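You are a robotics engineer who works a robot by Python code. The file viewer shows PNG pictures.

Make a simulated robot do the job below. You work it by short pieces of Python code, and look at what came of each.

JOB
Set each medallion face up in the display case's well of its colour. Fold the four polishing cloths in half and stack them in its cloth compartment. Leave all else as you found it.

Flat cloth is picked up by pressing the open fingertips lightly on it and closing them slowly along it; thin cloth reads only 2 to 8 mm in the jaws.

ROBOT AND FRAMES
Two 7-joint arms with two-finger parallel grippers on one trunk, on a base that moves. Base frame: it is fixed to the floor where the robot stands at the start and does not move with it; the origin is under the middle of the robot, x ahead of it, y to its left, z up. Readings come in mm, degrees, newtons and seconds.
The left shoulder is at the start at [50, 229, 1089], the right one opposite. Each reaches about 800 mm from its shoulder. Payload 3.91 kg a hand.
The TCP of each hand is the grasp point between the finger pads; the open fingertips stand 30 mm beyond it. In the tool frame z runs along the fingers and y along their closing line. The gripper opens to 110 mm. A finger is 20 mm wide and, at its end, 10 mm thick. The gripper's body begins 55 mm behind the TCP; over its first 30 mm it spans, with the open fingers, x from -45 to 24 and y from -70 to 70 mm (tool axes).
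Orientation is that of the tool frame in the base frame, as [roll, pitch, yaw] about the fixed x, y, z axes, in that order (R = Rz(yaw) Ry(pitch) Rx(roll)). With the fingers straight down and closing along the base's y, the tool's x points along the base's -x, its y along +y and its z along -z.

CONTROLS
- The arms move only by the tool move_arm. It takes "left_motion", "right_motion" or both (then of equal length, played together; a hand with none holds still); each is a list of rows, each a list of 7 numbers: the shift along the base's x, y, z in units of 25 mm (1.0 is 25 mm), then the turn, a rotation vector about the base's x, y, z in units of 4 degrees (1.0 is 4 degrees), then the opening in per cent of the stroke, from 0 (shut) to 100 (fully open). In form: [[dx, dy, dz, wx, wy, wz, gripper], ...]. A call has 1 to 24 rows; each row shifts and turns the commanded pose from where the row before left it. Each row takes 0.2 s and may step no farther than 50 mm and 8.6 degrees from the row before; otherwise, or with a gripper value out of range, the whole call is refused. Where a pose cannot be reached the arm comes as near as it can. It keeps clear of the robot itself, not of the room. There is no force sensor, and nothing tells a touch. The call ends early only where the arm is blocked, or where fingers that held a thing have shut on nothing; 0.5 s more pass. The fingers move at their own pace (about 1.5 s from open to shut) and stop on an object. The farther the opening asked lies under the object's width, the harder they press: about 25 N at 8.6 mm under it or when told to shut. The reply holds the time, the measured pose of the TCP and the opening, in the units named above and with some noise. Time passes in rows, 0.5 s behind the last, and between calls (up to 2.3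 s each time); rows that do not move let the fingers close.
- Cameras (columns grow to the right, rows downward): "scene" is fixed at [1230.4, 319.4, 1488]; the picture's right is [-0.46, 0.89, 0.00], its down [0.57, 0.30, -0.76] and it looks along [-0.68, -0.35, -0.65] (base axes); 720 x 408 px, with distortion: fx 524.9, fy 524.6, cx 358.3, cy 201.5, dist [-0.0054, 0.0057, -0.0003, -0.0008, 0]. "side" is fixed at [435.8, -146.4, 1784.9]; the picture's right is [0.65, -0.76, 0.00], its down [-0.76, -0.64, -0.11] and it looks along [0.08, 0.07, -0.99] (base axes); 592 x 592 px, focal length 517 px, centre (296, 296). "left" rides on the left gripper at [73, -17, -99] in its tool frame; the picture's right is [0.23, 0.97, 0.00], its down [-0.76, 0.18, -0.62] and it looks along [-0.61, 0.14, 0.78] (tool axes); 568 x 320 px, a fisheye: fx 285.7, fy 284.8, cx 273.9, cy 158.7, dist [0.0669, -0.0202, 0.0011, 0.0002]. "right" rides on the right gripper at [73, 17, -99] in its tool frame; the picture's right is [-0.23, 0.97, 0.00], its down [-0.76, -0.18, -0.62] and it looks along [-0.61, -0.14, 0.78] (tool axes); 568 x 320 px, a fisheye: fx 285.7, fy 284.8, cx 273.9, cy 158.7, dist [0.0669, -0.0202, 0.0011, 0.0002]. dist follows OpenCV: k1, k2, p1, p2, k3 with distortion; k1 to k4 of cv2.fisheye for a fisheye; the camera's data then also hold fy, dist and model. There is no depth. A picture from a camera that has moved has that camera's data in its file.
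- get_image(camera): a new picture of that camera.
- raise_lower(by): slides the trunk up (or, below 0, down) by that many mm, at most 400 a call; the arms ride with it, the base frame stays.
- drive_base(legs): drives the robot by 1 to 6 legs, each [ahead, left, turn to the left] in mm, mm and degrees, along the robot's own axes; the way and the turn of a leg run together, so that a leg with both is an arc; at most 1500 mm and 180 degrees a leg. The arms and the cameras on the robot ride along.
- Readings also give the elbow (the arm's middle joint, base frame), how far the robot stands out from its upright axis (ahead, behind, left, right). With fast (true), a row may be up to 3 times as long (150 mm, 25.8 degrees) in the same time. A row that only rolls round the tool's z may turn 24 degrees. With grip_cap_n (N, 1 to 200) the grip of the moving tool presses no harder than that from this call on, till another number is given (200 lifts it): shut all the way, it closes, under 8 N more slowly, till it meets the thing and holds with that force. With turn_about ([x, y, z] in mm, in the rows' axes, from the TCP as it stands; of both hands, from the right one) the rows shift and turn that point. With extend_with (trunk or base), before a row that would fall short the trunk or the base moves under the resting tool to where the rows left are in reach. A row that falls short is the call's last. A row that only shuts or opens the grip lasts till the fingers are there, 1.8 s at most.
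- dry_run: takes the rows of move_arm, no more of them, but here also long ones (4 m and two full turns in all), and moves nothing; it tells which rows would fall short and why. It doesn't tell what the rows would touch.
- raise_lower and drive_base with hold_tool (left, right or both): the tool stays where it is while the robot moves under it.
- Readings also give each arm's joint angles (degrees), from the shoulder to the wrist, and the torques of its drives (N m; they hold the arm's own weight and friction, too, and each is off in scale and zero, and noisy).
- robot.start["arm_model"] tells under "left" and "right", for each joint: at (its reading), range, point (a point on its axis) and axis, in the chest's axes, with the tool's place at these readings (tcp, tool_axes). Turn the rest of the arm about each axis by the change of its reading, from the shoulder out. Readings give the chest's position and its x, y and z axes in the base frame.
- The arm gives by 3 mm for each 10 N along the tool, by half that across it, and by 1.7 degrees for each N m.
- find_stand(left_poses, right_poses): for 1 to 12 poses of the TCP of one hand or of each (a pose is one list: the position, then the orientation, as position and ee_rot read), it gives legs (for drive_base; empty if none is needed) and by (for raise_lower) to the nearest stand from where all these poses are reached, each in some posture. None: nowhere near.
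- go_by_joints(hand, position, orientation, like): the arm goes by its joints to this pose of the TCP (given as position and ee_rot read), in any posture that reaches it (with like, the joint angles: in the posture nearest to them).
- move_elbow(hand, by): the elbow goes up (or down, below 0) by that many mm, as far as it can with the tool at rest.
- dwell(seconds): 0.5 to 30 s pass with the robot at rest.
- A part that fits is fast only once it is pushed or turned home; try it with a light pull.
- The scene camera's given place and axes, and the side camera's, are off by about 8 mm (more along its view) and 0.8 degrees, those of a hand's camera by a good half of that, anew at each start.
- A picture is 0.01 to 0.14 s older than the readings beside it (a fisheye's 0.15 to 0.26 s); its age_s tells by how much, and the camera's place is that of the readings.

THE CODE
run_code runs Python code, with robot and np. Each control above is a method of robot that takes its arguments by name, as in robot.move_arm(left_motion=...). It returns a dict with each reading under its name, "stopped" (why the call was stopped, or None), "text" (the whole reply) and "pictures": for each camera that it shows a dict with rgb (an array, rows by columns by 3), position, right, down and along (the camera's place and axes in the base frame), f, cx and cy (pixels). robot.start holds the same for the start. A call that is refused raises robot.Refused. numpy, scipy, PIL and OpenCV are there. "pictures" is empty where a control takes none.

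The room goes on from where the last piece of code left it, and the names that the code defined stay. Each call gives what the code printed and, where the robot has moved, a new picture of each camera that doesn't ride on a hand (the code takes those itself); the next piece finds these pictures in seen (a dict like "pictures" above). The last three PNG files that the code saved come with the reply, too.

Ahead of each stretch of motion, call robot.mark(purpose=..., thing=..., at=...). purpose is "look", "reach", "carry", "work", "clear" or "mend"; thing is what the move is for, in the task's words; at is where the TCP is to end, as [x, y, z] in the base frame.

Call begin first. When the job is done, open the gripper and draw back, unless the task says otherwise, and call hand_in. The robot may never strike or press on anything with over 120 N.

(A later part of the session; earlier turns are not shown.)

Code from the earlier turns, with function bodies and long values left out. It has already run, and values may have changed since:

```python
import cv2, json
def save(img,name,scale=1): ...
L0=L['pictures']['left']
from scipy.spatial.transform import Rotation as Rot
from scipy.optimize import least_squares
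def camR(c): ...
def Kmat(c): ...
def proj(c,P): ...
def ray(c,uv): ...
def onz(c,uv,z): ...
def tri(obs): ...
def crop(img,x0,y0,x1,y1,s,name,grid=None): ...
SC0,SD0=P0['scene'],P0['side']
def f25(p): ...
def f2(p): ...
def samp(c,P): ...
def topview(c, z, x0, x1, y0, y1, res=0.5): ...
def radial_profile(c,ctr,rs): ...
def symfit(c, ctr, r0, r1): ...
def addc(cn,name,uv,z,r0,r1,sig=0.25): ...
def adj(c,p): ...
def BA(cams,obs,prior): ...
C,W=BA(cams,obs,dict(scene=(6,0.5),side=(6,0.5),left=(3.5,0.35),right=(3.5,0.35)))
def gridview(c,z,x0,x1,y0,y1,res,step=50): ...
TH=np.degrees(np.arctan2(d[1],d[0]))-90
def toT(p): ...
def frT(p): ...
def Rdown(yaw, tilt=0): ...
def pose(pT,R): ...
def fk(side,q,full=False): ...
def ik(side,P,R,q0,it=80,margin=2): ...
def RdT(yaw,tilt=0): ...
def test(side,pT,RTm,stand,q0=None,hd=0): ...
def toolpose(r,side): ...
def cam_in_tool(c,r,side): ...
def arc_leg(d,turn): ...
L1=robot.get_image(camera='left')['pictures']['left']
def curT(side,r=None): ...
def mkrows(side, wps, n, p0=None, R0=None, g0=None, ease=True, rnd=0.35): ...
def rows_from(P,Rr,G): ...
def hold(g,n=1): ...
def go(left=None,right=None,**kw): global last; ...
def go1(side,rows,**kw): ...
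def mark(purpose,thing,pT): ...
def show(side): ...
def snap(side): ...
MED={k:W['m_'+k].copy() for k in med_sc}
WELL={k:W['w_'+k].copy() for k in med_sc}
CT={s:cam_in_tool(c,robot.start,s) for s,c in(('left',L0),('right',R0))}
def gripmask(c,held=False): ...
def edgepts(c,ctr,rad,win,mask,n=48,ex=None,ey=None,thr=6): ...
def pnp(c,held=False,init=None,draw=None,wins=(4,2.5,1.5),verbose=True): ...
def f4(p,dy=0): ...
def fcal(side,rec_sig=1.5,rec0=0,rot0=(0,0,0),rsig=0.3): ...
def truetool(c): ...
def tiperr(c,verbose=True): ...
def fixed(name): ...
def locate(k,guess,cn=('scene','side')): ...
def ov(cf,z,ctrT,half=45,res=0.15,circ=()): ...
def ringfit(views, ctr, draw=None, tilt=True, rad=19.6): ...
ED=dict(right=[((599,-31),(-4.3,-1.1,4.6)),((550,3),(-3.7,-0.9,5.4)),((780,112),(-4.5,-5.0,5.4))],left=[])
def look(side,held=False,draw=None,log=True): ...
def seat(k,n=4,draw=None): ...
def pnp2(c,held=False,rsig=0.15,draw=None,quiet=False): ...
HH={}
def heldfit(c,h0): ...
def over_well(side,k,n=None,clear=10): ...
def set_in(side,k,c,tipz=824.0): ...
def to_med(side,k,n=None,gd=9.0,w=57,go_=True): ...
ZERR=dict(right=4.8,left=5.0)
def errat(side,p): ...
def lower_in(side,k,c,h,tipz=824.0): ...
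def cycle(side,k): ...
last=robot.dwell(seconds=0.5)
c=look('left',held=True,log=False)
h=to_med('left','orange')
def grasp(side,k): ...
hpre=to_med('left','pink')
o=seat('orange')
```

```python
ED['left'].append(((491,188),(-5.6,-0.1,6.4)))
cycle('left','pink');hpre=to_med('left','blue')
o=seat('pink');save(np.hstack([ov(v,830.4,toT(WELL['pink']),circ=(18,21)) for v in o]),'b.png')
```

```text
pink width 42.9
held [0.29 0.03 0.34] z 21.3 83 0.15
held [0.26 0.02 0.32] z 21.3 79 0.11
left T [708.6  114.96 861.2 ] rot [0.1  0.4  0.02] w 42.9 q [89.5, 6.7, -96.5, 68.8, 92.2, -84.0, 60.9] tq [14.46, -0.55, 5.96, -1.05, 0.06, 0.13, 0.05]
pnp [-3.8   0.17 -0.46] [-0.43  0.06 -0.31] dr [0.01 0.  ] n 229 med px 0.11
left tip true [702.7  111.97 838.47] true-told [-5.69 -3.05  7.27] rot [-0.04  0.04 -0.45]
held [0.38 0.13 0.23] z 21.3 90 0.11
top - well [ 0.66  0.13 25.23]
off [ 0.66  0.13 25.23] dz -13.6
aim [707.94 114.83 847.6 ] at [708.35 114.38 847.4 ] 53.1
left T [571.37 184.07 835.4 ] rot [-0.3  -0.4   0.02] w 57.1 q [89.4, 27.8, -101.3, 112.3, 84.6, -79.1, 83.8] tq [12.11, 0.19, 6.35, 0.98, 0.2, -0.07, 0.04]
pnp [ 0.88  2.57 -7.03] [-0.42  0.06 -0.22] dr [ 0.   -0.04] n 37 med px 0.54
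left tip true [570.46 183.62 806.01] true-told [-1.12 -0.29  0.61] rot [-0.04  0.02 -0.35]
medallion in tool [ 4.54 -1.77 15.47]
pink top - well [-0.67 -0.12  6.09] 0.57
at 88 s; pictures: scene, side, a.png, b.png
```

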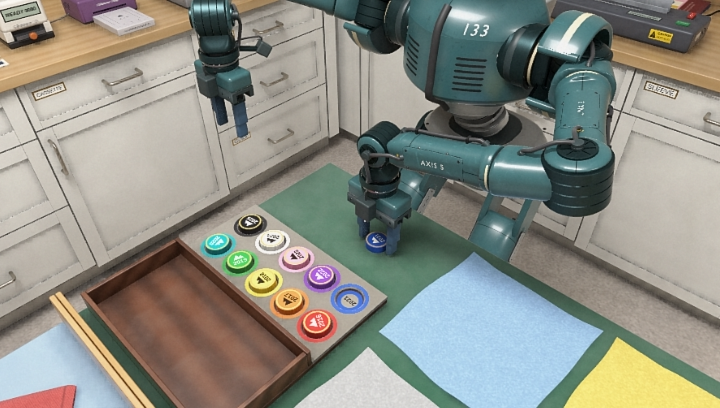

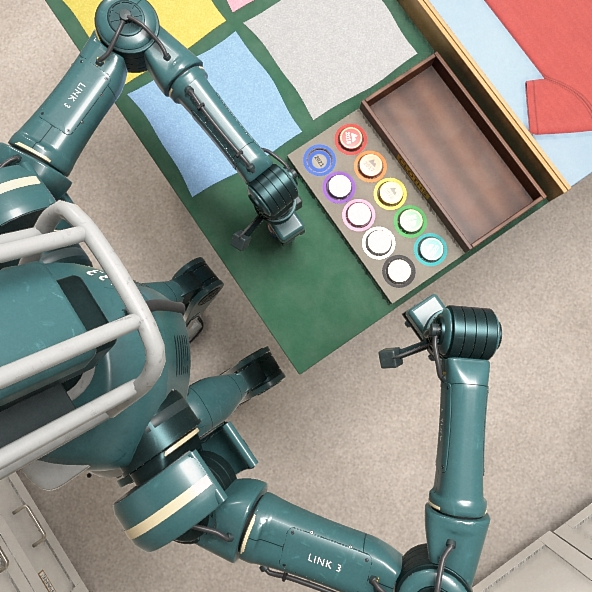

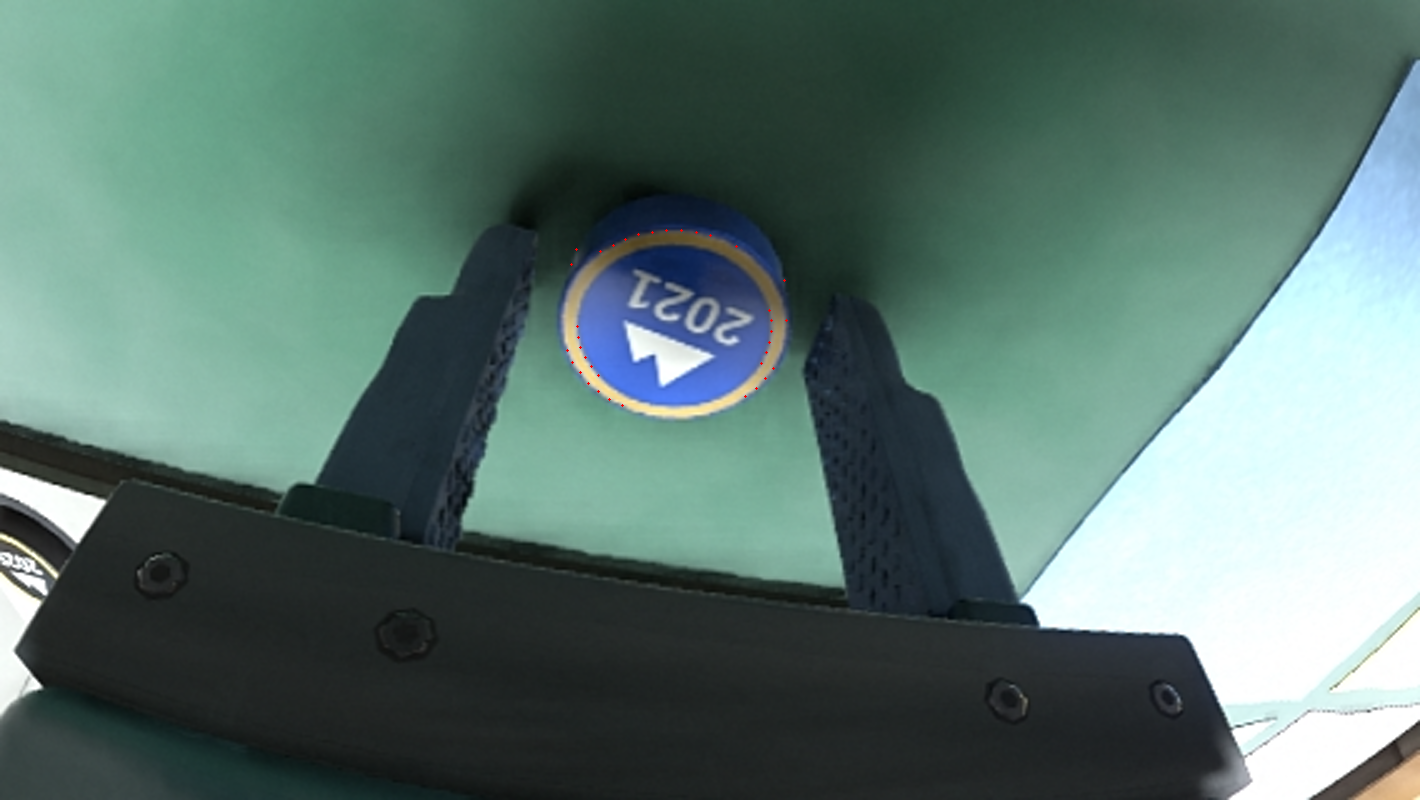

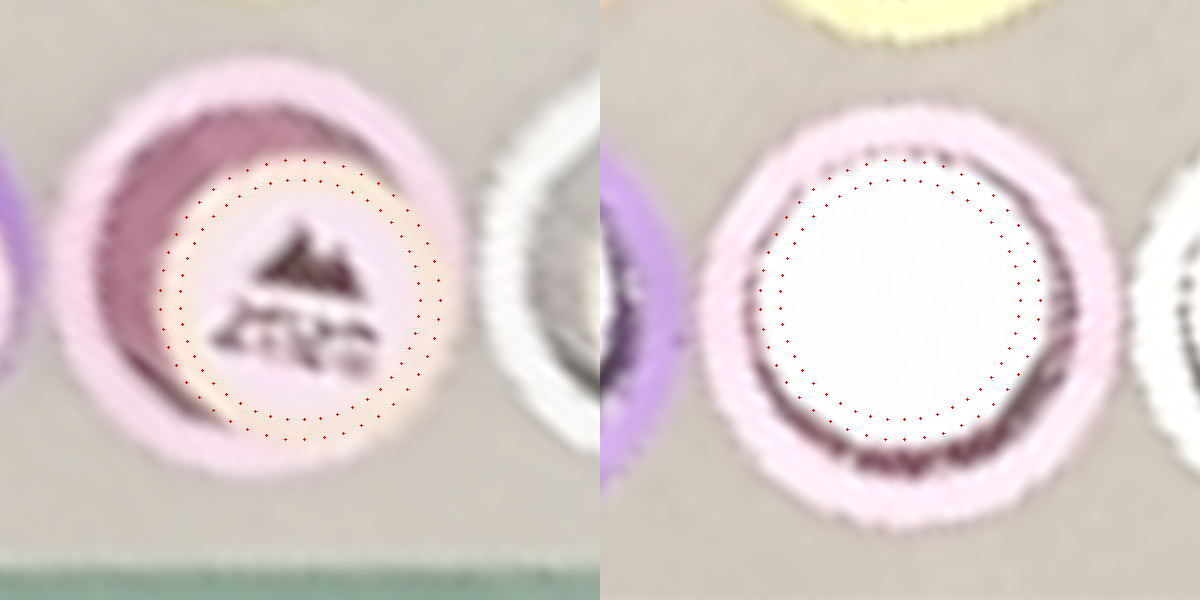

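```python
hpre=np.array([-0.8,0,21])
cycle('left','blue')
```

```text
blue width 42.9
held [-0.37 -0.04  0.17] z 21.5 91 0.13
held [-0.37 -0.04  0.17] z 21.5 91 0.13
left T [706.2 246.4 860.3] rot [-0.3  -0.    0.02] w 42.9 q [90.0, 28.3, -97.1, 84.0, 90.9, -82.7, 54.5] tq [13.74, 0.97, 6.26, -0.21, 0.0, 0.05, 0.05]
pnp [-2.48 -0.86 -0.4 ] [-0.18  0.12 -0.21] dr [0.04 0.  ] n 163 med px 0.13
left tip true [701.59 242.74 837.69] true-told [-4.61 -3.49  7.39] rot [ 0.21  0.12 -0.32]
held [-0.41  0.15  0.22] z 21.5 85 0.12
top - well [ 0.25  0.1  24.25]
off [ 0.25  0.1  24.25] dz -12.7
aim [705.95 246.3  847.6 ] at [706.43 246.67 848.  ] 53.1
at 94 s; pictures: scene, side, a.png
```

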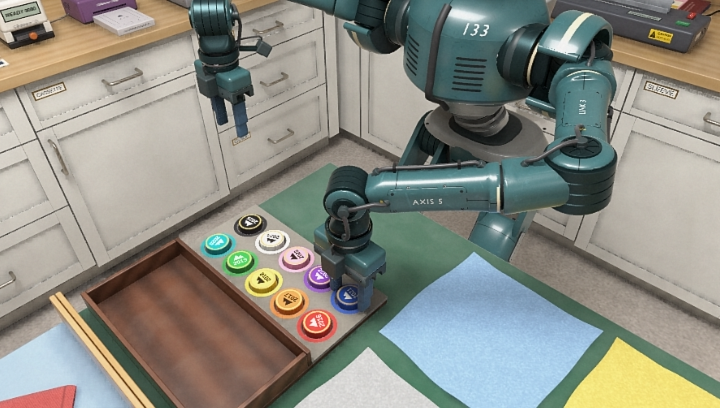

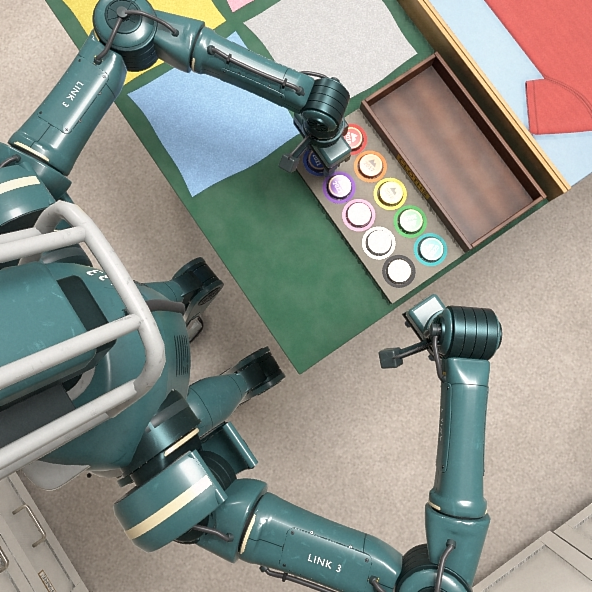

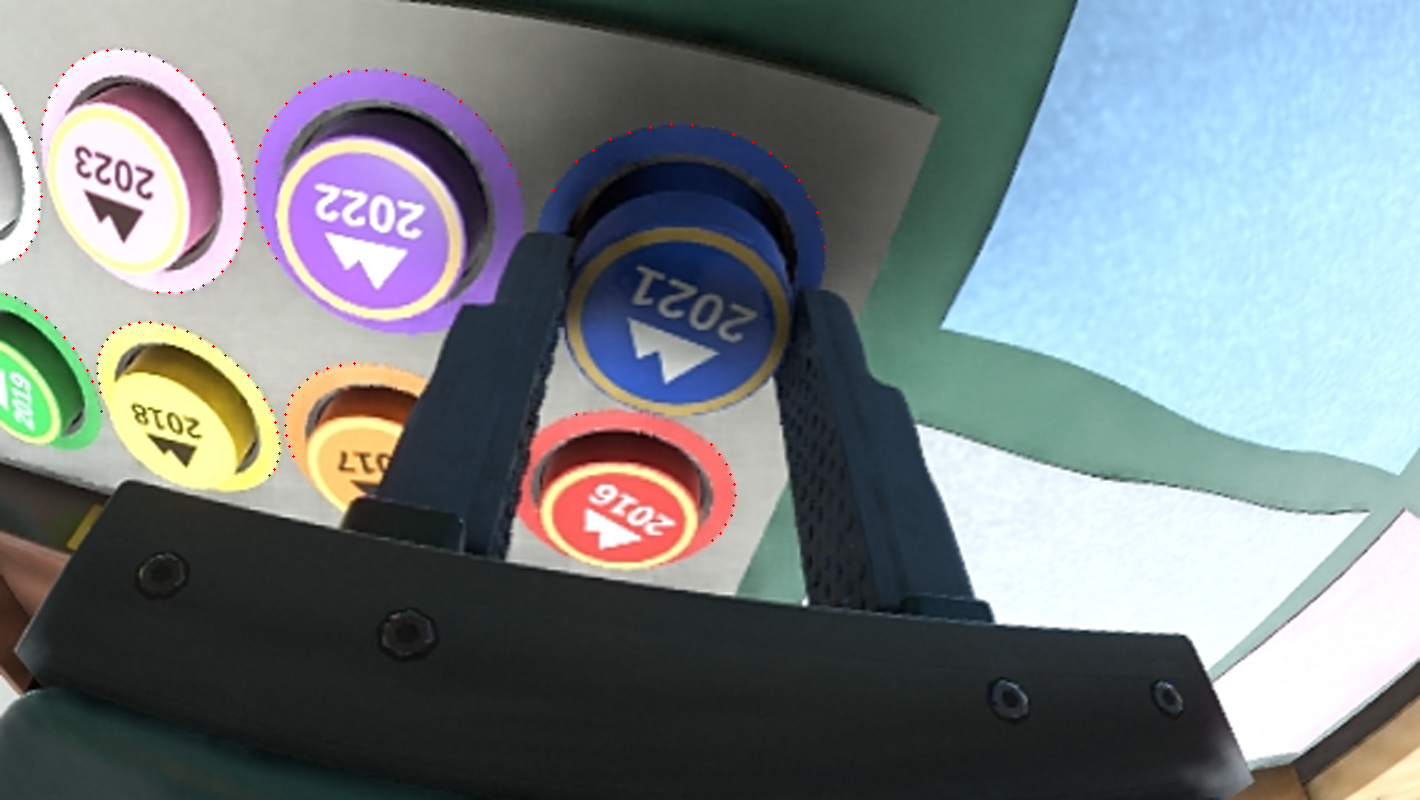

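```python
def tview(c,z,u0,u1,v0,v1,res=0.6,step=50,gam=1):
    us=np.arange(u1,u0,-res);vs=np.arange(v1,v0,-res);U,V=np.meshgrid(us,vs,indexing='ij')
    P=frT(np.stack([U,V,np.full_like(U,z)],-1).reshape(-1,3));uv=proj(c,P).reshape(U.shape+(2,)).astype(np.float32)
    im=cv2.remap(c['rgb'],uv[...,0],uv[...,1],cv2.INTER_CUBIC);im=(255*(im/255.)**gam).astype(np.uint8)
    if step:
      for u in range(int(np.ceil(u0/step)*step),int(u1),step):
        r=int((u1-u)/res);cv2.putText(im,str(u),(2,r+4),0,0.4,(255,0,0),1)
        for v in range(int(np.ceil(v0/step)*step),int(v1),step): cv2.drawMarker(im,(int((v1-v)/res),r),(255,0,0),0,5,1)
      for v in range(int(np.ceil(v0/step)*step),int(v1),step): cv2.putText(im,str(v),(int((v1-v)/res)-12,12),0,0.4,(255,0,0),1)
    return im
save(tview(L1['fit'],807.3,430,1060,260,900),'a.png')
save(tview(dict(C['side'],rgb=SD0['rgb']),807.3,430,1060,-100,900,0.75),'b.png')
def fs(lp=None,rp=None):
    a={}
    if lp:a['left_poses']=lp
    if rp:a['right_poses']=rp
    r=robot.find_stand(**a);legs=r['legs']
    if legs is None:return None
    x,y,h=last['robot x, y, heading'];p=np.array([x,y]);out=[]
    for a_,l_,t_ in legs:
        hh=np.radians(h+t_/2);p=p+np.sinc(np.radians(t_)/2/np.pi)*np.array([a_*np.cos(hh)-l_*np.sin(hh),a_*np.sin(hh)+l_*np.cos(hh)]);h+=t_
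    return legs,r['by'],toT([p[0],p[1],0])[:2],h-TH
for u in(800,850,900,950,1000):
    print(u,fs([pose([u,560,850],Rdown(0))],[pose([u,340,850],Rdown(0))]),'|',fs([pose([u,600,850],Rdown(0))]))
```

```text
800 ([[75.0, 300.0, 0.0]], 0.0, array([261.36, 409.31]), np.float64(1.1166865312296217)) | ([[75.0, 150.0, 0.0], [0.0, 0.0, -15.0]], 0.0, array([264.29, 259.34]), np.float64(-13.883313468770378))
850 ([[75.0, 300.0, 0.0]], 0.0, array([261.36, 409.31]), np.float64(1.1166865312296217)) | ([[75.0, 225.0, 0.0], [0.0, 0.0, -15.0]], 0.0, array([262.82, 334.33]), np.float64(-13.883313468770378))
900 None | ([[75.0, 225.0, 0.0], [0.0, 0.0, -15.0]], 0.0, array([262.82, 334.33]), np.float64(-13.883313468770378))
950 None | ([[75.0, 450.0, 0.0], [0.0, 0.0, -90.0]], -200.0, array([258.44, 559.29]), np.float64(-88.88331346877038))
1000 None | ([[75.0, 450.0, 0.0], [0.0, 0.0, -90.0]], -200.0, array([258.44, 559.29]), np.float64(-88.88331346877038))
at 94 s; pictures: scene, side, a.png, b.png
```

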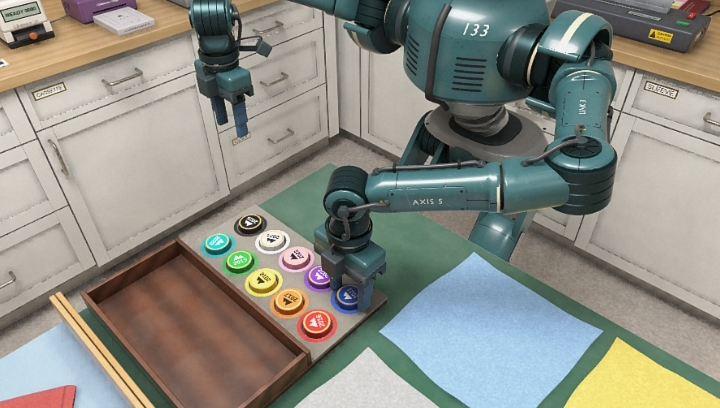

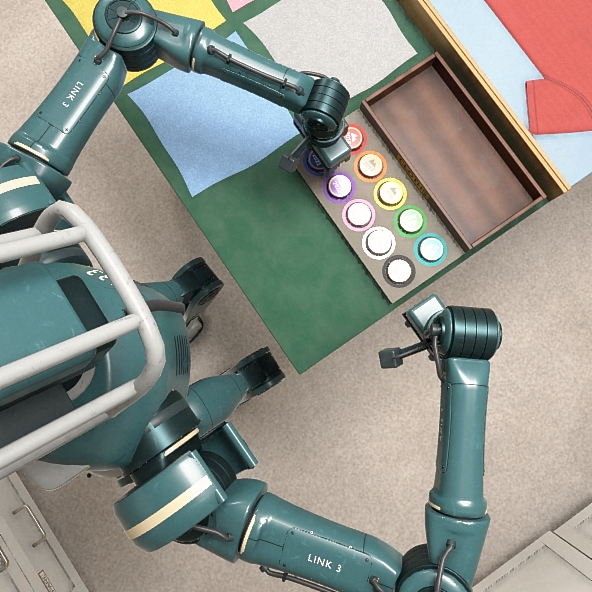

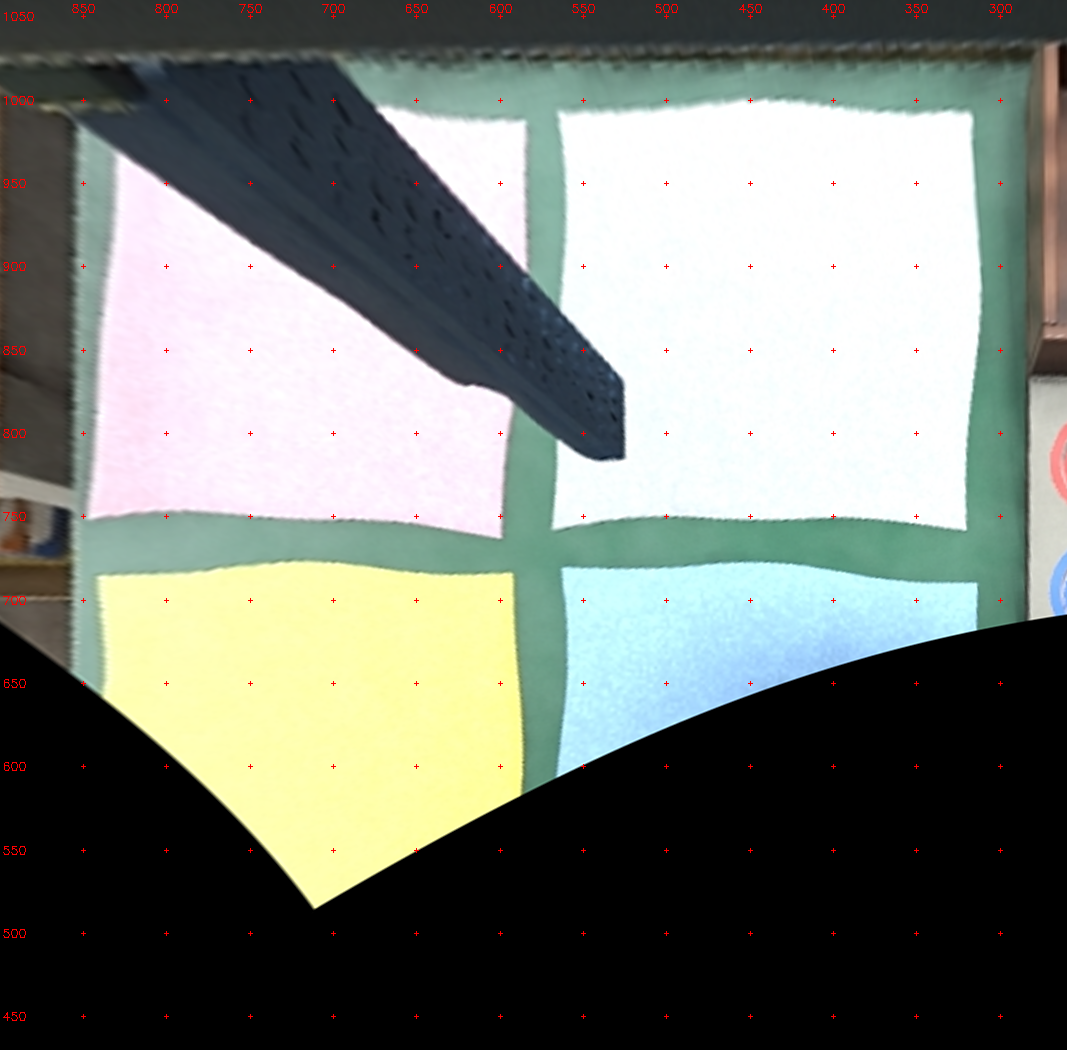

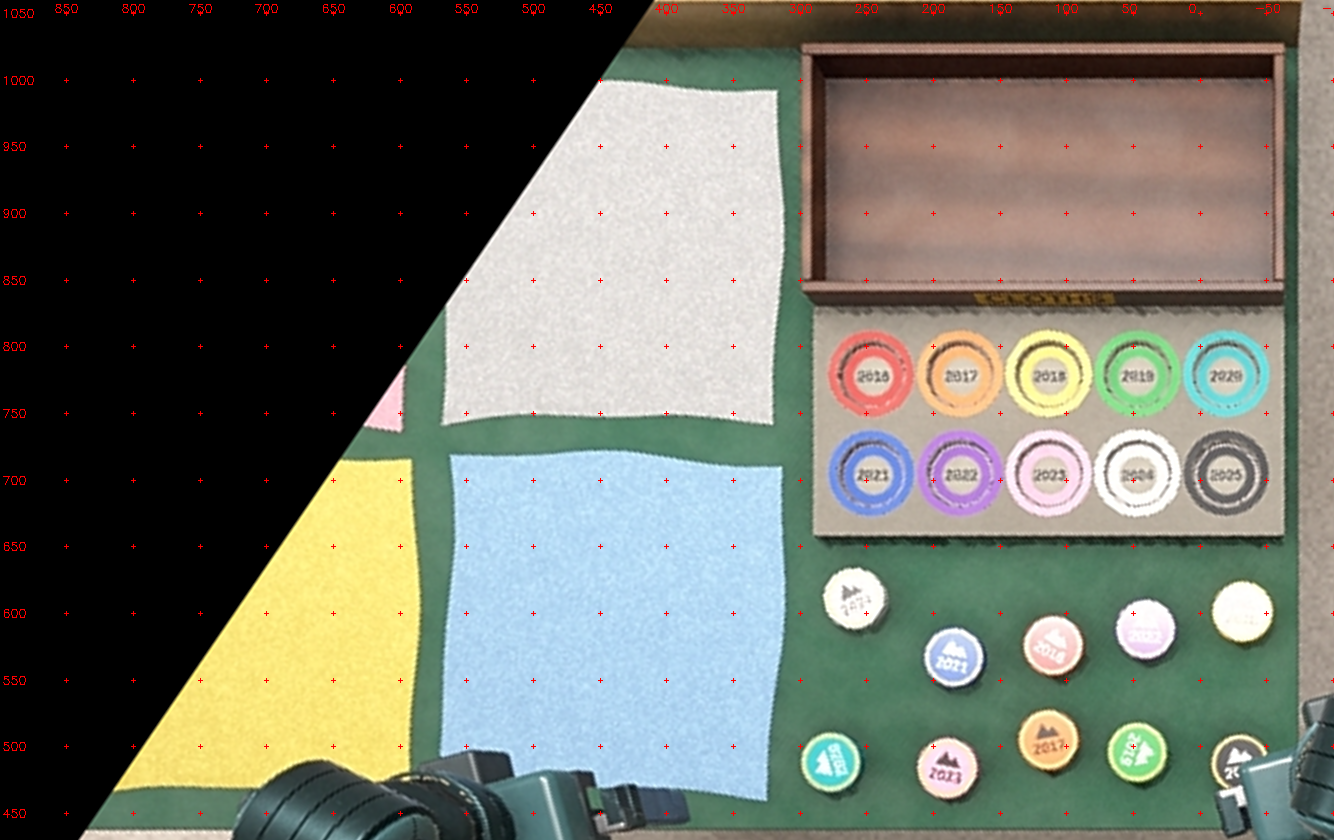

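```python
CL=dict(blue=[(460.8,325.9),(710.2,314.5),(719.5,562.7),(468.6,572.9)],
        grey=[(742.5,320.7),(992,317),(992,564.5),(742.5,568.5)],
        yellow=[(465.2,593.3),(716,592),(714.5,842),(463,839)],
        pink=[(737,598.5),(988,584),(998,832),(748,847)])
print(toT(onz(L0['fit'],[f2((987,387)),f2((819,276))],807.3)))
qL=last['left_joint angles'];qR=last['right_joint angles']
def both(tipc,half,tilt,stand,hd,z=None):
    out=[]
    for side,sg,q0 in(('left',1,[90,20,-97,70,92,-84,-30]),('right',-1,[93,10,-104,65,-81,80,-45])):
        R=RdT(-90,tilt);p=np.array(tipc,float)+[0,sg*half,0]-R[:,2]*30-np.array([-4,-4,5.5])
        q,e=test(side,p,R,np.array(stand,float),q0,hd);out.append(f"{side} {q.round().astype(int)} e={e:.0f}")
    return ' | '.join(out)
for hd in(-3,-6):
  st=[270,205,1089];print('hd',hd)
  print('blue',both([590,443,807],100,0,st,hd));print('blue up',both([590,443,970],100,0,st,hd))
  for u,z,t in((985,970,28),(985,920,28),(985,920,33),(950,880,25),(880,822,15)):print(u,z,t,both([u,112,z],100,t,st,hd))
for st,hd in(([270,420,1089],0),([270,400,1089],3)):print('grey',both([868,442,807],100,0,st,hd));print('grey up',both([868,442,970],100,0,st,hd))
for st,hd in(([270,600,1089],0),([270,600,1089],5)):print('pink',both([868,715,807],100,0,st,hd));print('pink up',both([868,715,970],100,0,st,hd))
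print('yellow',both([590,716,807],100,0,[270,500,1089],0))
```

```text
[[462.56 844.24 807.3 ]
 [464.47 595.05 807.3 ]]
hd -3
blue left [  90   89 -105  130   80  -79  -45] e=0 | right [  93  -15 -105   86  -86   75    7] e=0
blue up left [ 110   88  -89  128  104 -105  -45] e=0 | right [110 -13 -90  84 -70  87   3] e=0
985 970 28 left [ 98  -3 -95  31  81 -72 -51] e=0 | right [ 101   13 -100   42  -90   67  -62] e=0
985 920 28 left [ 94  -1 -97  35  79 -68 -48] e=0 | right [  96   14 -102   45  -92   62  -60] e=0
985 920 33 left [ 94   3 -98  45  74 -65 -39] e=0 | right [  97   18 -104   54  -97   57  -53] e=0
950 880 25 left [ 92   5 -98  49  77 -69 -39] e=0 | right [  95   20 -105   57  -94   61  -52] e=0
880 822 15 left [  88   10 -100   62   80  -72  -32] e=0 | right [  93   25 -107   69  -92   65  -47] e=0
hd -6
blue left [  90   95 -105  132   80  -79  -46] e=0 | right [  92  -18 -104   83  -86   75    4] e=0
blue up left [ 110   93  -88  130  104 -107  -45] e=0 | right [110 -16 -90  81 -70  88   1] e=0
985 970 28 left [ 99   5 -95  41  80 -73 -46] e=0 | right [ 99   6 -99  34 -89  67 -67] e=0
985 920 28 left [ 95   6 -97  43  78 -69 -43] e=0 | right [  95    7 -101   37  -91   63  -64] e=0
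985 920 33 left [ 95   9 -99  52  73 -66 -36] e=0 | right [  96   12 -103   47  -96   57  -56] e=0
950 880 25 left [ 93  11 -99  55  77 -69 -35] e=0 | right [  94   14 -104   51  -93   62  -56] e=0
880 822 15 left [  89   15 -100   67   80  -72  -29] e=0 | right [  92   20 -106   65  -91   65  -49] e=0
grey left [ 86  15 -97  52  92 -81 -53] e=0 | right [  89    6 -104   46  -81   79  -51] e=0
grey up left [101  14 -92  50  98 -97 -54] e=0 | right [103   6 -99  44 -75  94 -53] e=0
grey left [ 86  12 -97  48  92 -82 -57] e=0 | right [  89    9 -105   50  -81   78  -47] e=0
grey up left [101  11 -92  45  98 -97 -58] e=0 | right [ 104    9 -100   47  -75   94  -49] e=0
pink left [ 86  27 -97  57  92 -81 -60] e=0 | right [  85  -15 -103   18  -80   82  -57] e=0
pink up left [101  26 -93  55  97 -97 -61] e=0 | right [ 100  -20 -100    8  -76   98  -62] e=1
pink left [ 86  16 -97  47  93 -82 -65] e=0 | right [  88   -1 -104   39  -80   80  -46] e=0
pink up left [101  16 -93  44  97 -97 -66] e=0 | right [103  -2 -99  36 -75  95 -48] e=0
yellow left [  90   81 -105  130   80  -79  -40] e=0 | right [  94   -8 -105   93  -87   74   10] e=0
at 94 s; pictures: none, as the robot has not moved
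```

```python
def baseT():
    c_=toT(last['chest position']);ax=toT(last['chest axes'][0]);return c_[:2],np.degrees(np.arctan2(ax[1],ax[0]))
def R2(a): a=np.radians(a);return np.array([[np.cos(a),-np.sin(a)],[np.sin(a),np.cos(a)]])
def ride(p,new,hn):
    # where the TCP must stand now so that it is at p once the base is at new/hn
    b,h=baseT();q=b+R2(h-hn)@(np.array(p[:2])-new);return np.r_[q,p[2]],h-hn
print(baseT())
SP=np.array([270.,215.]);HP=-5.
pl,dy=ride([594,547,905],SP,HP);pr,_=ride([594,347,905],SP,HP);print(pl,pr,dy)
p,_=curT('left');p2,_=curT('right')
mark('clear','blue medallion',pl)
rl=mkrows('left',[(p+[0,0,50],RdT(0),None),(pl+[60,0,20],RdT(-65),None),(pl,RdT(-90+dy),54/1.1)],17,rnd=0.5)
rr=mkrows('right',[(p2+[-60,140,-10],RdT(-35),None),(pr,RdT(-90+dy),54/1.1)],17,rnd=0.5)
print(np.abs(np.array(rl)[:,:6]).max(0),np.abs(np.array(rr)[:,:6]).max(0))
print(robot.dry_run(left_motion=rl,right_motion=rr)['text'])
```

```text
(array([192.24, 112.37]), np.float64(1.2054013382341728))
[478.46 477.45 905.  ] [500.08 278.62 905.  ] 6.205401338234173
[0.66 1.12 0.8  0.02 0.02 1.71] [0.16 1.31 0.33 0.   0.   1.69]
every row is in reach
at 94 s; pictures: scene, side
```

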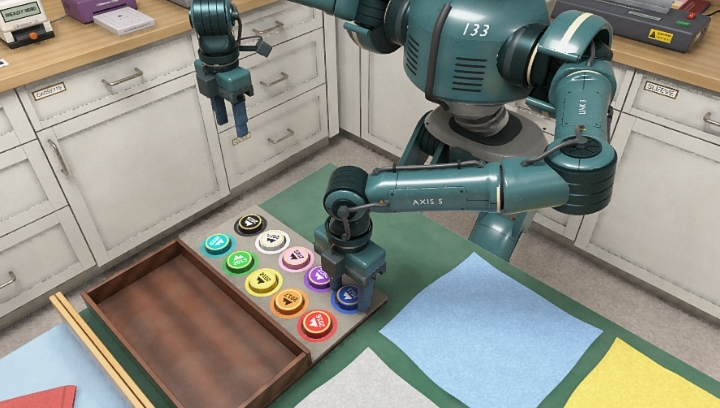

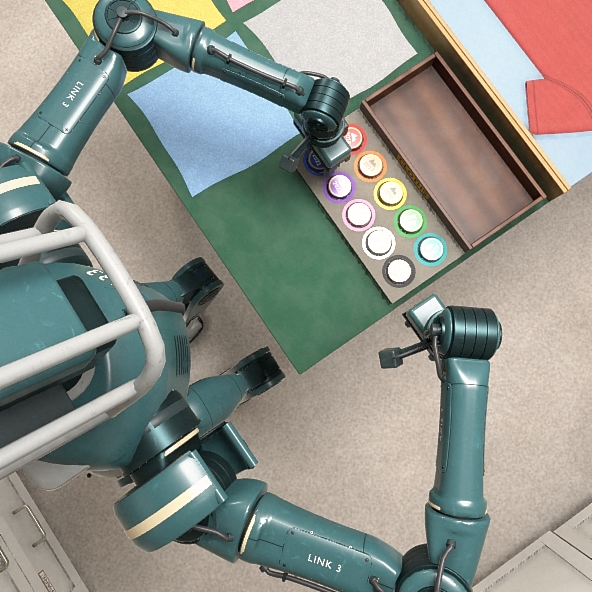

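```python
go(left=rl,right=rr);show('left');show('right')
def legs_to(pts):
    b,h=baseT();legs=[]
    for p,hn in pts:
        legs.append(arc_leg(R2(-h)@(np.array(p,float)-b),hn-h));b=np.array(p,float);h=hn
    return legs
def drive(pts,**kw):
    global last
    legs=legs_to(pts);last=robot.drive_base(legs=legs,**kw)
    print('legs',np.round(legs,1).tolist(),'stopped:',last['stopped'],'base',baseT(),'t',last['t'])
mark('reach','blue polishing cloth',[594,547,905])
drive([((195,215),HP),(SP,HP)]);show('left');show('right')
cl=snap('left');cr=snap('right');save(np.vstack([cl['rgb'],cr['rgb']]),'hands.png',2)
o=seat('blue');save(np.hstack([ov(v,830.4,toT(WELL['blue']),circ=(18,21)) for v in o]),'b.png')
```

```text
left T [478.15 477.88 904.8 ] rot [  0.1   -0.38 -83.98] w 53.1 q [95.3, 93.4, -93.7, 133.9, 90.8, -91.1, -44.6] tq [4.54, -1.06, 4.75, -0.27, 0.09, -0.03, -0.01]
right T [500.19 277.79 904.6 ] rot [  0.01  -0.15 -84.08] w 53.5 q [108.8, -15.3, -104.2, 87.6, -70.2, 72.5, 2.9] tq [9.79, 2.65, 5.83, -1.83, 0.06, -0.19, 0.0]
legs [[-0.6, 102.6, -6.2], [74.7, 6.5, 0.0]] stopped: None base (array([270.13, 216.03]), np.float64(-4.981177695944978)) t 99.9
left T [593.93 548.78 905.  ] rot [ -0.    -0.31 -90.08] w 53.1 q [95.3, 93.3, -93.7, 133.8, 90.8, -91.1, -44.6] tq [4.69, -0.55, 5.12, -0.33, 0.08, -0.07, -0.05]
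right T [593.99 347.55 904.5 ] rot [  0.08  -0.08 -90.28] w 53.5 q [108.8, -15.2, -104.2, 87.6, -70.3, 72.5, 2.8] tq [10.41, 2.29, 5.73, -1.89, 0.1, -0.16, 0.06]
blue top - well [-7.05 -2.59  1.77] 3.06
at 100 s; pictures: scene, side, hands.png, b.png
```

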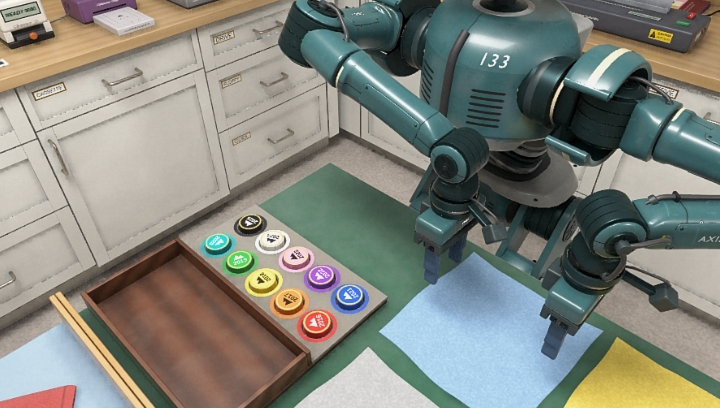

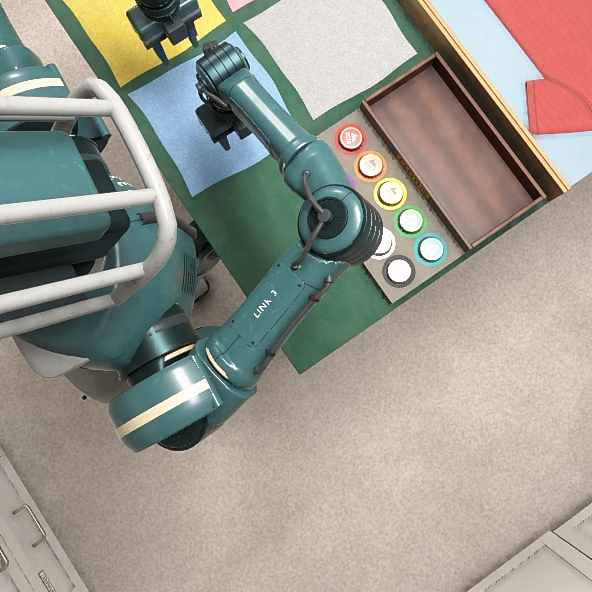

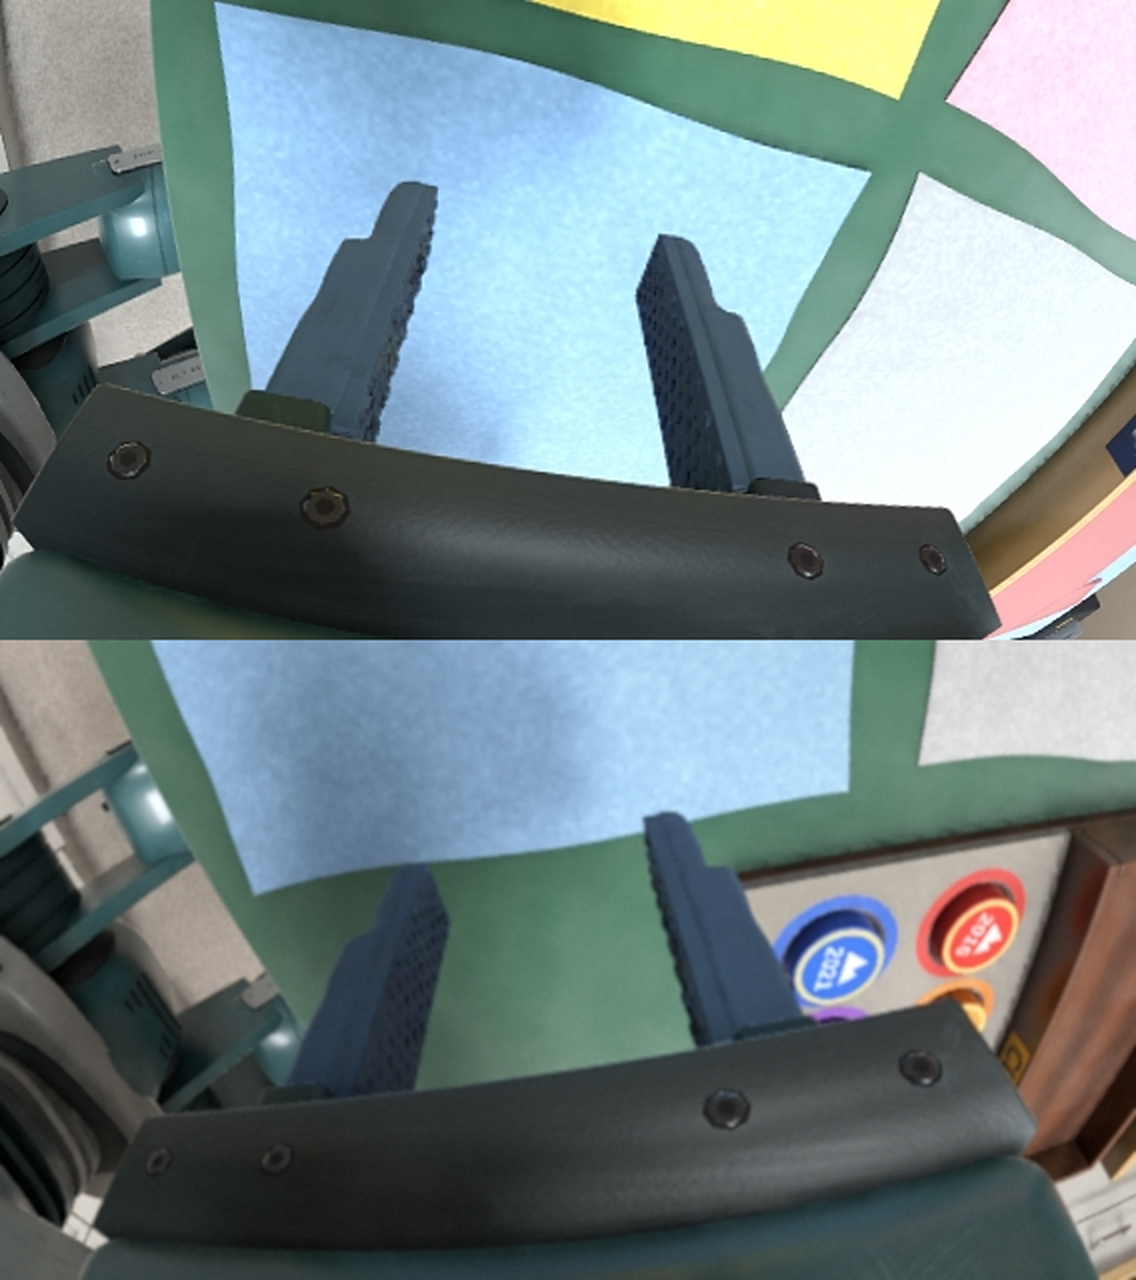

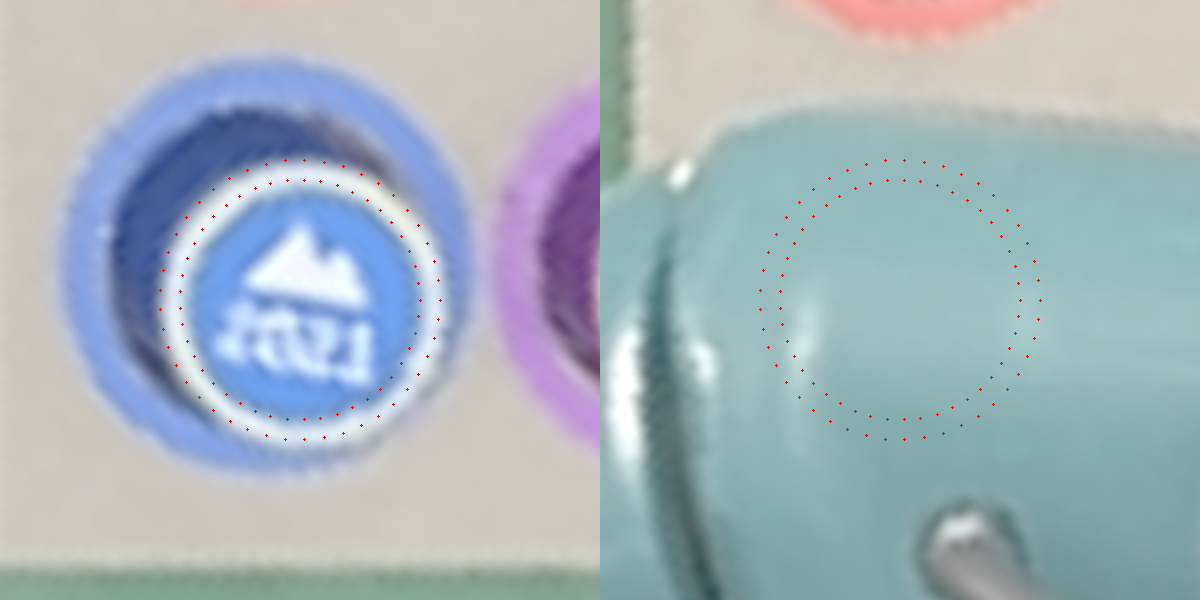

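```python
def handcam(c,err=(0,0,0),rot=(0,0,0)):
    # camera from the told tool pose, the finger calibration and a tip offset (table axes)
    p,R=curT(c['side'],c['r']);tip=p+R[:,2]*30+np.array(err);R=Rot.from_rotvec(np.radians(rot)).as_matrix()@R;p=tip-R[:,2]*30
    ct=CT[c['side']];d=dict(ct);d['rgb']=c['rgb'];d['position']=frT(p+R@ct['position'])
    for k in('right','down','along'):d[k]=frT(R@ct[k])
    return d
def refine(c,uv,w=3):
    g=cv2.cvtColor(c['rgb'],cv2.COLOR_RGB2GRAY);p=np.array([[uv]],np.float32)
    if min(uv)<w+2:return np.array(uv)
    q=cv2.cornerSubPix(g,p.copy(),(w,w),(-1,-1),(3,30,0.01))[0,0];return q if np.linalg.norm(q-uv)<1.5 else np.array(uv)
def fitpts(c,pairs,z0,zs=1.0):
    U=np.array([u for u,P in pairs]);P=frT(np.array([[P[0],P[1],807.3 if len(P)<3 else P[2]] for u,P in pairs]))
    s=least_squares(lambda x:np.r_[((proj(handcam(c,x[:3],x[3:]),P)-U)/0.8).ravel(),x[:2]/8,(x[2]-z0)/zs,(x[3:]-[0,0,-0.35])/0.3],np.zeros(6))
    print(c['side'],'err',s.x,'res',s.fun[:2*len(U)]*.8);c['fit']=handcam(c,s.x[:3],s.x[3:]);return s.x
xl=fitpts(cl,[(f2((215,2)),CL['blue'][3]),(f2((871,172)),CL['blue'][2]),(f2((918,171)),CL['grey'][3]),(f2((900,100)),CL['yellow'][1]),(f2((946,102)),CL['pink'][0])],6.4,3)
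xr=fitpts(cr,[(f2((255,254)),CL['blue'][0]),(f2((849,151)),CL['blue'][1]),(f2((919,125)),CL['grey'][0])],4.8,3)
save(np.hstack([tview(cl['fit'],807.3,430,780,280,640,0.55),tview(cr['fit'],807.3,430,780,220,580,0.55)]),'a.png')
```

```text
left err [-1.87 -7.26  5.36 -0.07 -0.05 -0.53] res [-0.06 -0.24  0.63 -1.34  1.35  0.87 -1.14  0.17 -0.87  0.67]
right err [ 1.66 -3.29  5.13 -0.   -0.11 -0.51] res [-0.01 -0.18 -0.36 -0.28  0.39  0.47]
at 100 s; pictures: a.png
```

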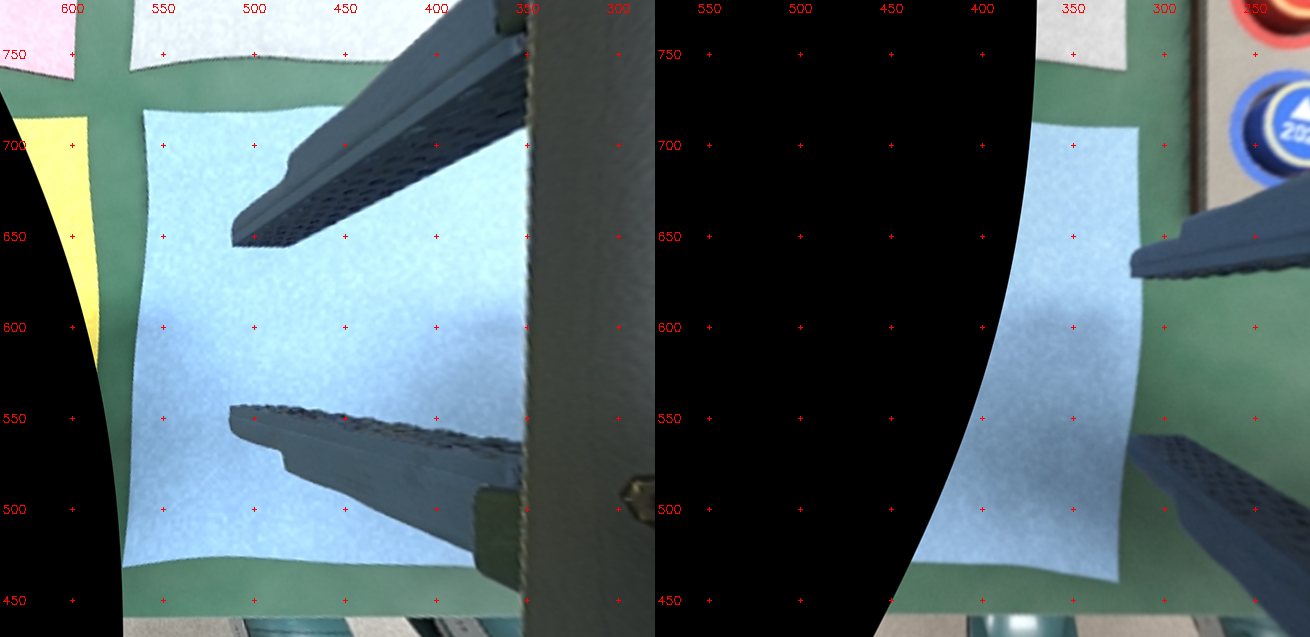

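```python
CMD={}
def tcp_for(tip,R,err): return np.array(tip,float)-R[:,2]*30-np.array(err)
def go2(wl,wr,n,extra=None,**kw):
    R_={}
    for side,w in(('left',wl),('right',wr)):
        p0,R0_=CMD.get(side,(None,None))
        R_[side]=mkrows(side,w,n,p0=p0,R0=R0_,**{k:v for k,v in kw.items() if k in('rnd','ease')})
        Rl=[x[1] for x in w if x[1] is not None]
        CMD[side]=(np.array(w[-1][0],float),Rl[-1] if Rl else (R0_ if R0_ is not None else curT(side)[1]))
        if extra:R_[side]+=extra
    r=go(left=R_['left'],right=R_['right'],**{k:v for k,v in kw.items() if k not in('rnd','ease')})
    if r['stopped']:CMD.clear()
    return r
def dev():
    for s in('left','right'):
        p,R=curT(s);print(s,'at',p,'- aim',p-CMD[s][0] if s in CMD else None,'w',last[s+'_grip_width'],'tq',last[s+'_joint torques'])
EL=np.array([-1.9,-7.2,5.8]);ER=np.array([1.7,-3.3,5.0])
Rg=RdT(-92)
tl=tcp_for([595.3,538.5,806.5],Rg,EL);tr=tcp_for([587,338.5,806.5],Rg,ER)
mark('reach','blue polishing cloth',tl)
dev()
go2([(tl+[0,0,20],Rg,48/1.1),(tl,None,None)],[(tr+[0,0,20],Rg,48/1.1),(tr,None,None)],8);dev()
cl=snap('left');cr=snap('right');save(np.vstack([cl['rgb'],cr['rgb']]),'hands.png',2)
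```

```text
left at [593.93 548.78 905.  ] - aim None w 53.1 tq [4.69, -0.55, 5.12, -0.33, 0.08, -0.07, -0.05]
right at [593.99 347.55 904.5 ] - aim None w 53.5 tq [10.41, 2.29, 5.73, -1.89, 0.1, -0.16, 0.06]
left at [597.44 545.8  831.8 ] - aim [0.24 0.1  1.1 ] w 47.9 tq [3.75, 1.04, 4.02, 0.93, 0.07, 0.0, 0.03]
right at [585.38 341.87 832.6 ] - aim [0.08 0.07 1.1 ] w 47.5 tq [8.89, 1.09, 4.91, -1.11, 0.11, -0.2, 0.04]
at 102 s; pictures: scene, side, hands.png
```

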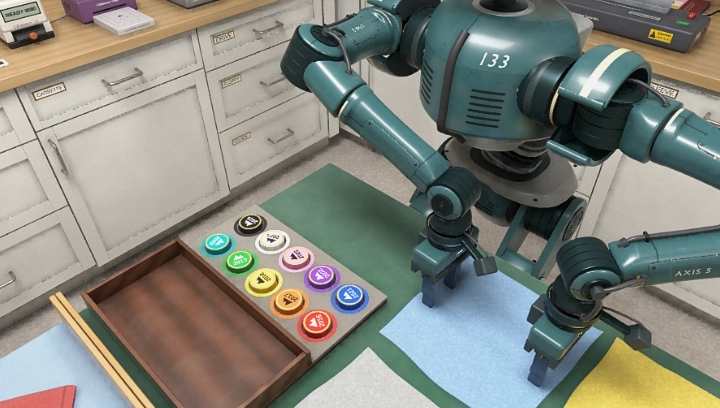

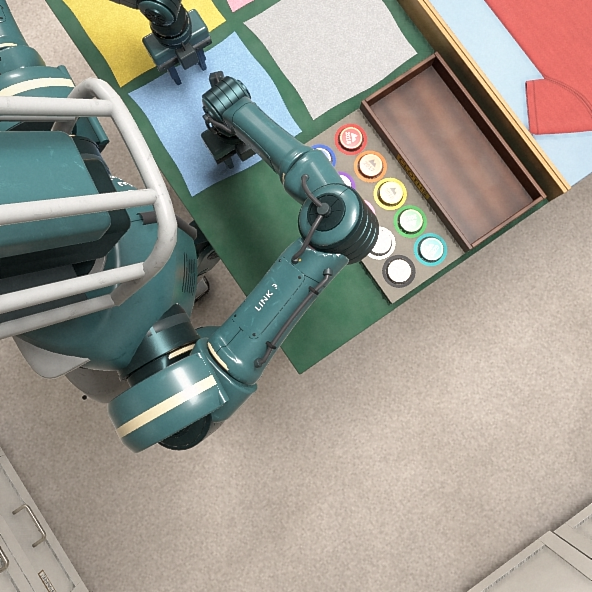

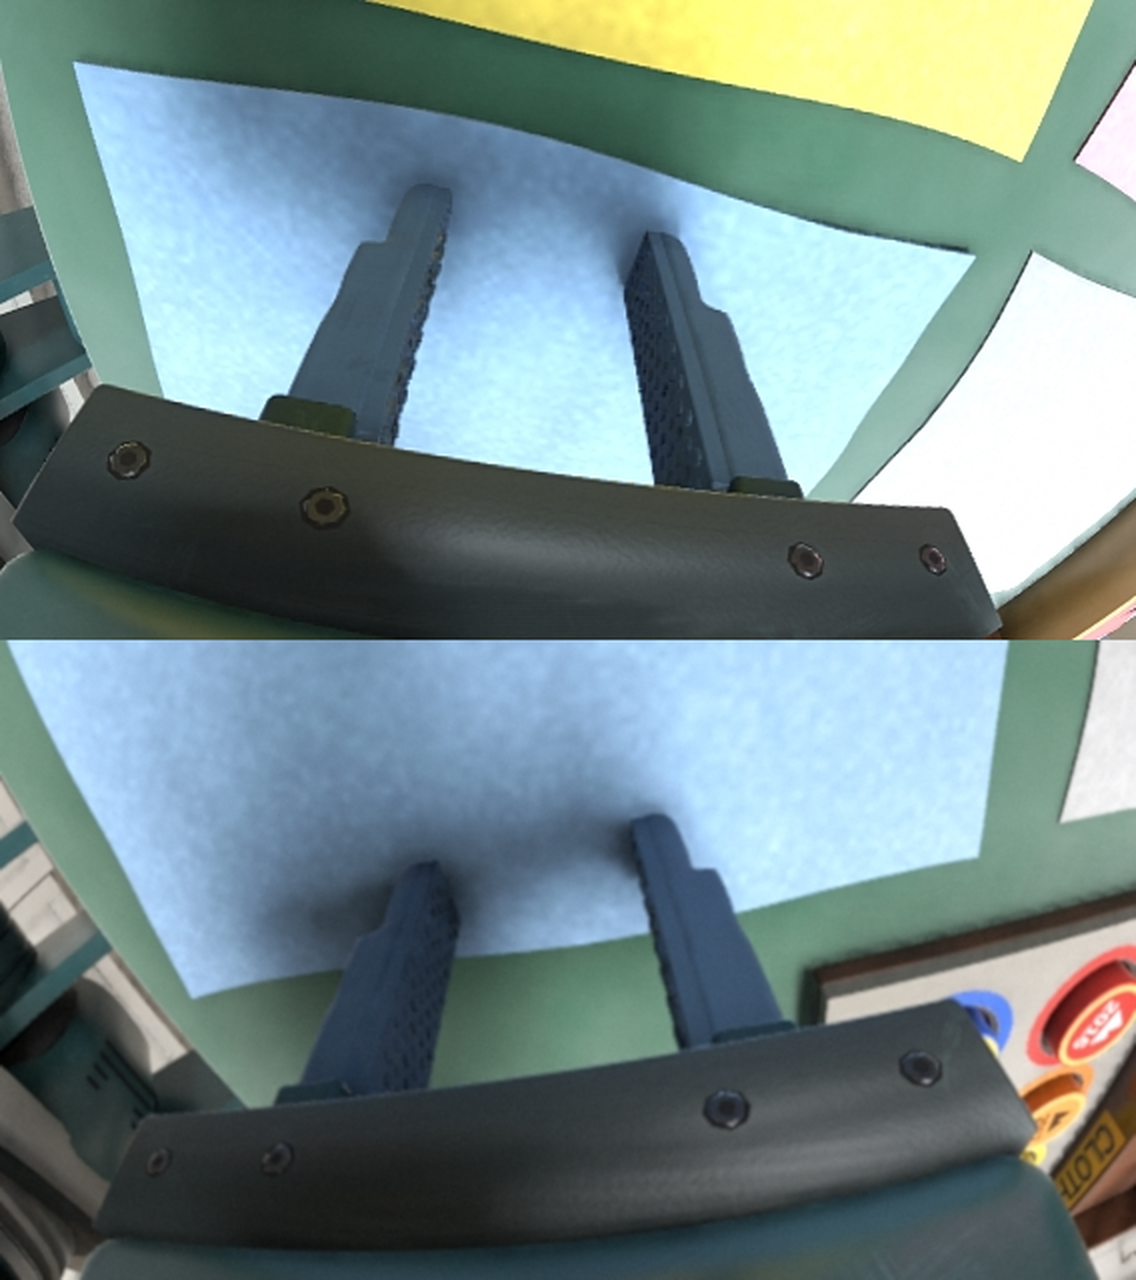

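```python
def pinch(w0,cap=20):
    ws=list(np.arange(w0-4,11,-4))+[0,0]
    rows=[[0,0,0,0,0,0,float(w/1.1)] for w in ws]
    t0=last['t'];go(left=rows,right=rows,grip_cap_n=cap);print('took',last['t']-t0);dev()
def hands(name='hands.png'):
    global cl,cr
    cl=snap('left');cr=snap('right');save(np.vstack([cl['rgb'],cr['rgb']]),name,2)
mark('work','blue polishing cloth',tl)
pinch(48);hands()
sc=fixed('scene');crop(sc['rgb'],350,200,650,408,4,'a.png')
```

```text
took 4.599999999999994
left at [597.95 545.84 831.7 ] - aim [0.75 0.14 1.  ] w 2.6 tq [3.82, 2.13, 4.19, 0.83, 0.16, -0.43, -0.04]
right at [584.97 341.87 832.6 ] - aim [-0.33  0.07  1.1 ] w 2.6 tq [9.33, 1.47, 4.98, -1.02, 0.15, -0.17, 0.03]
at 107 s; pictures: scene, side, hands.png, a.png
```

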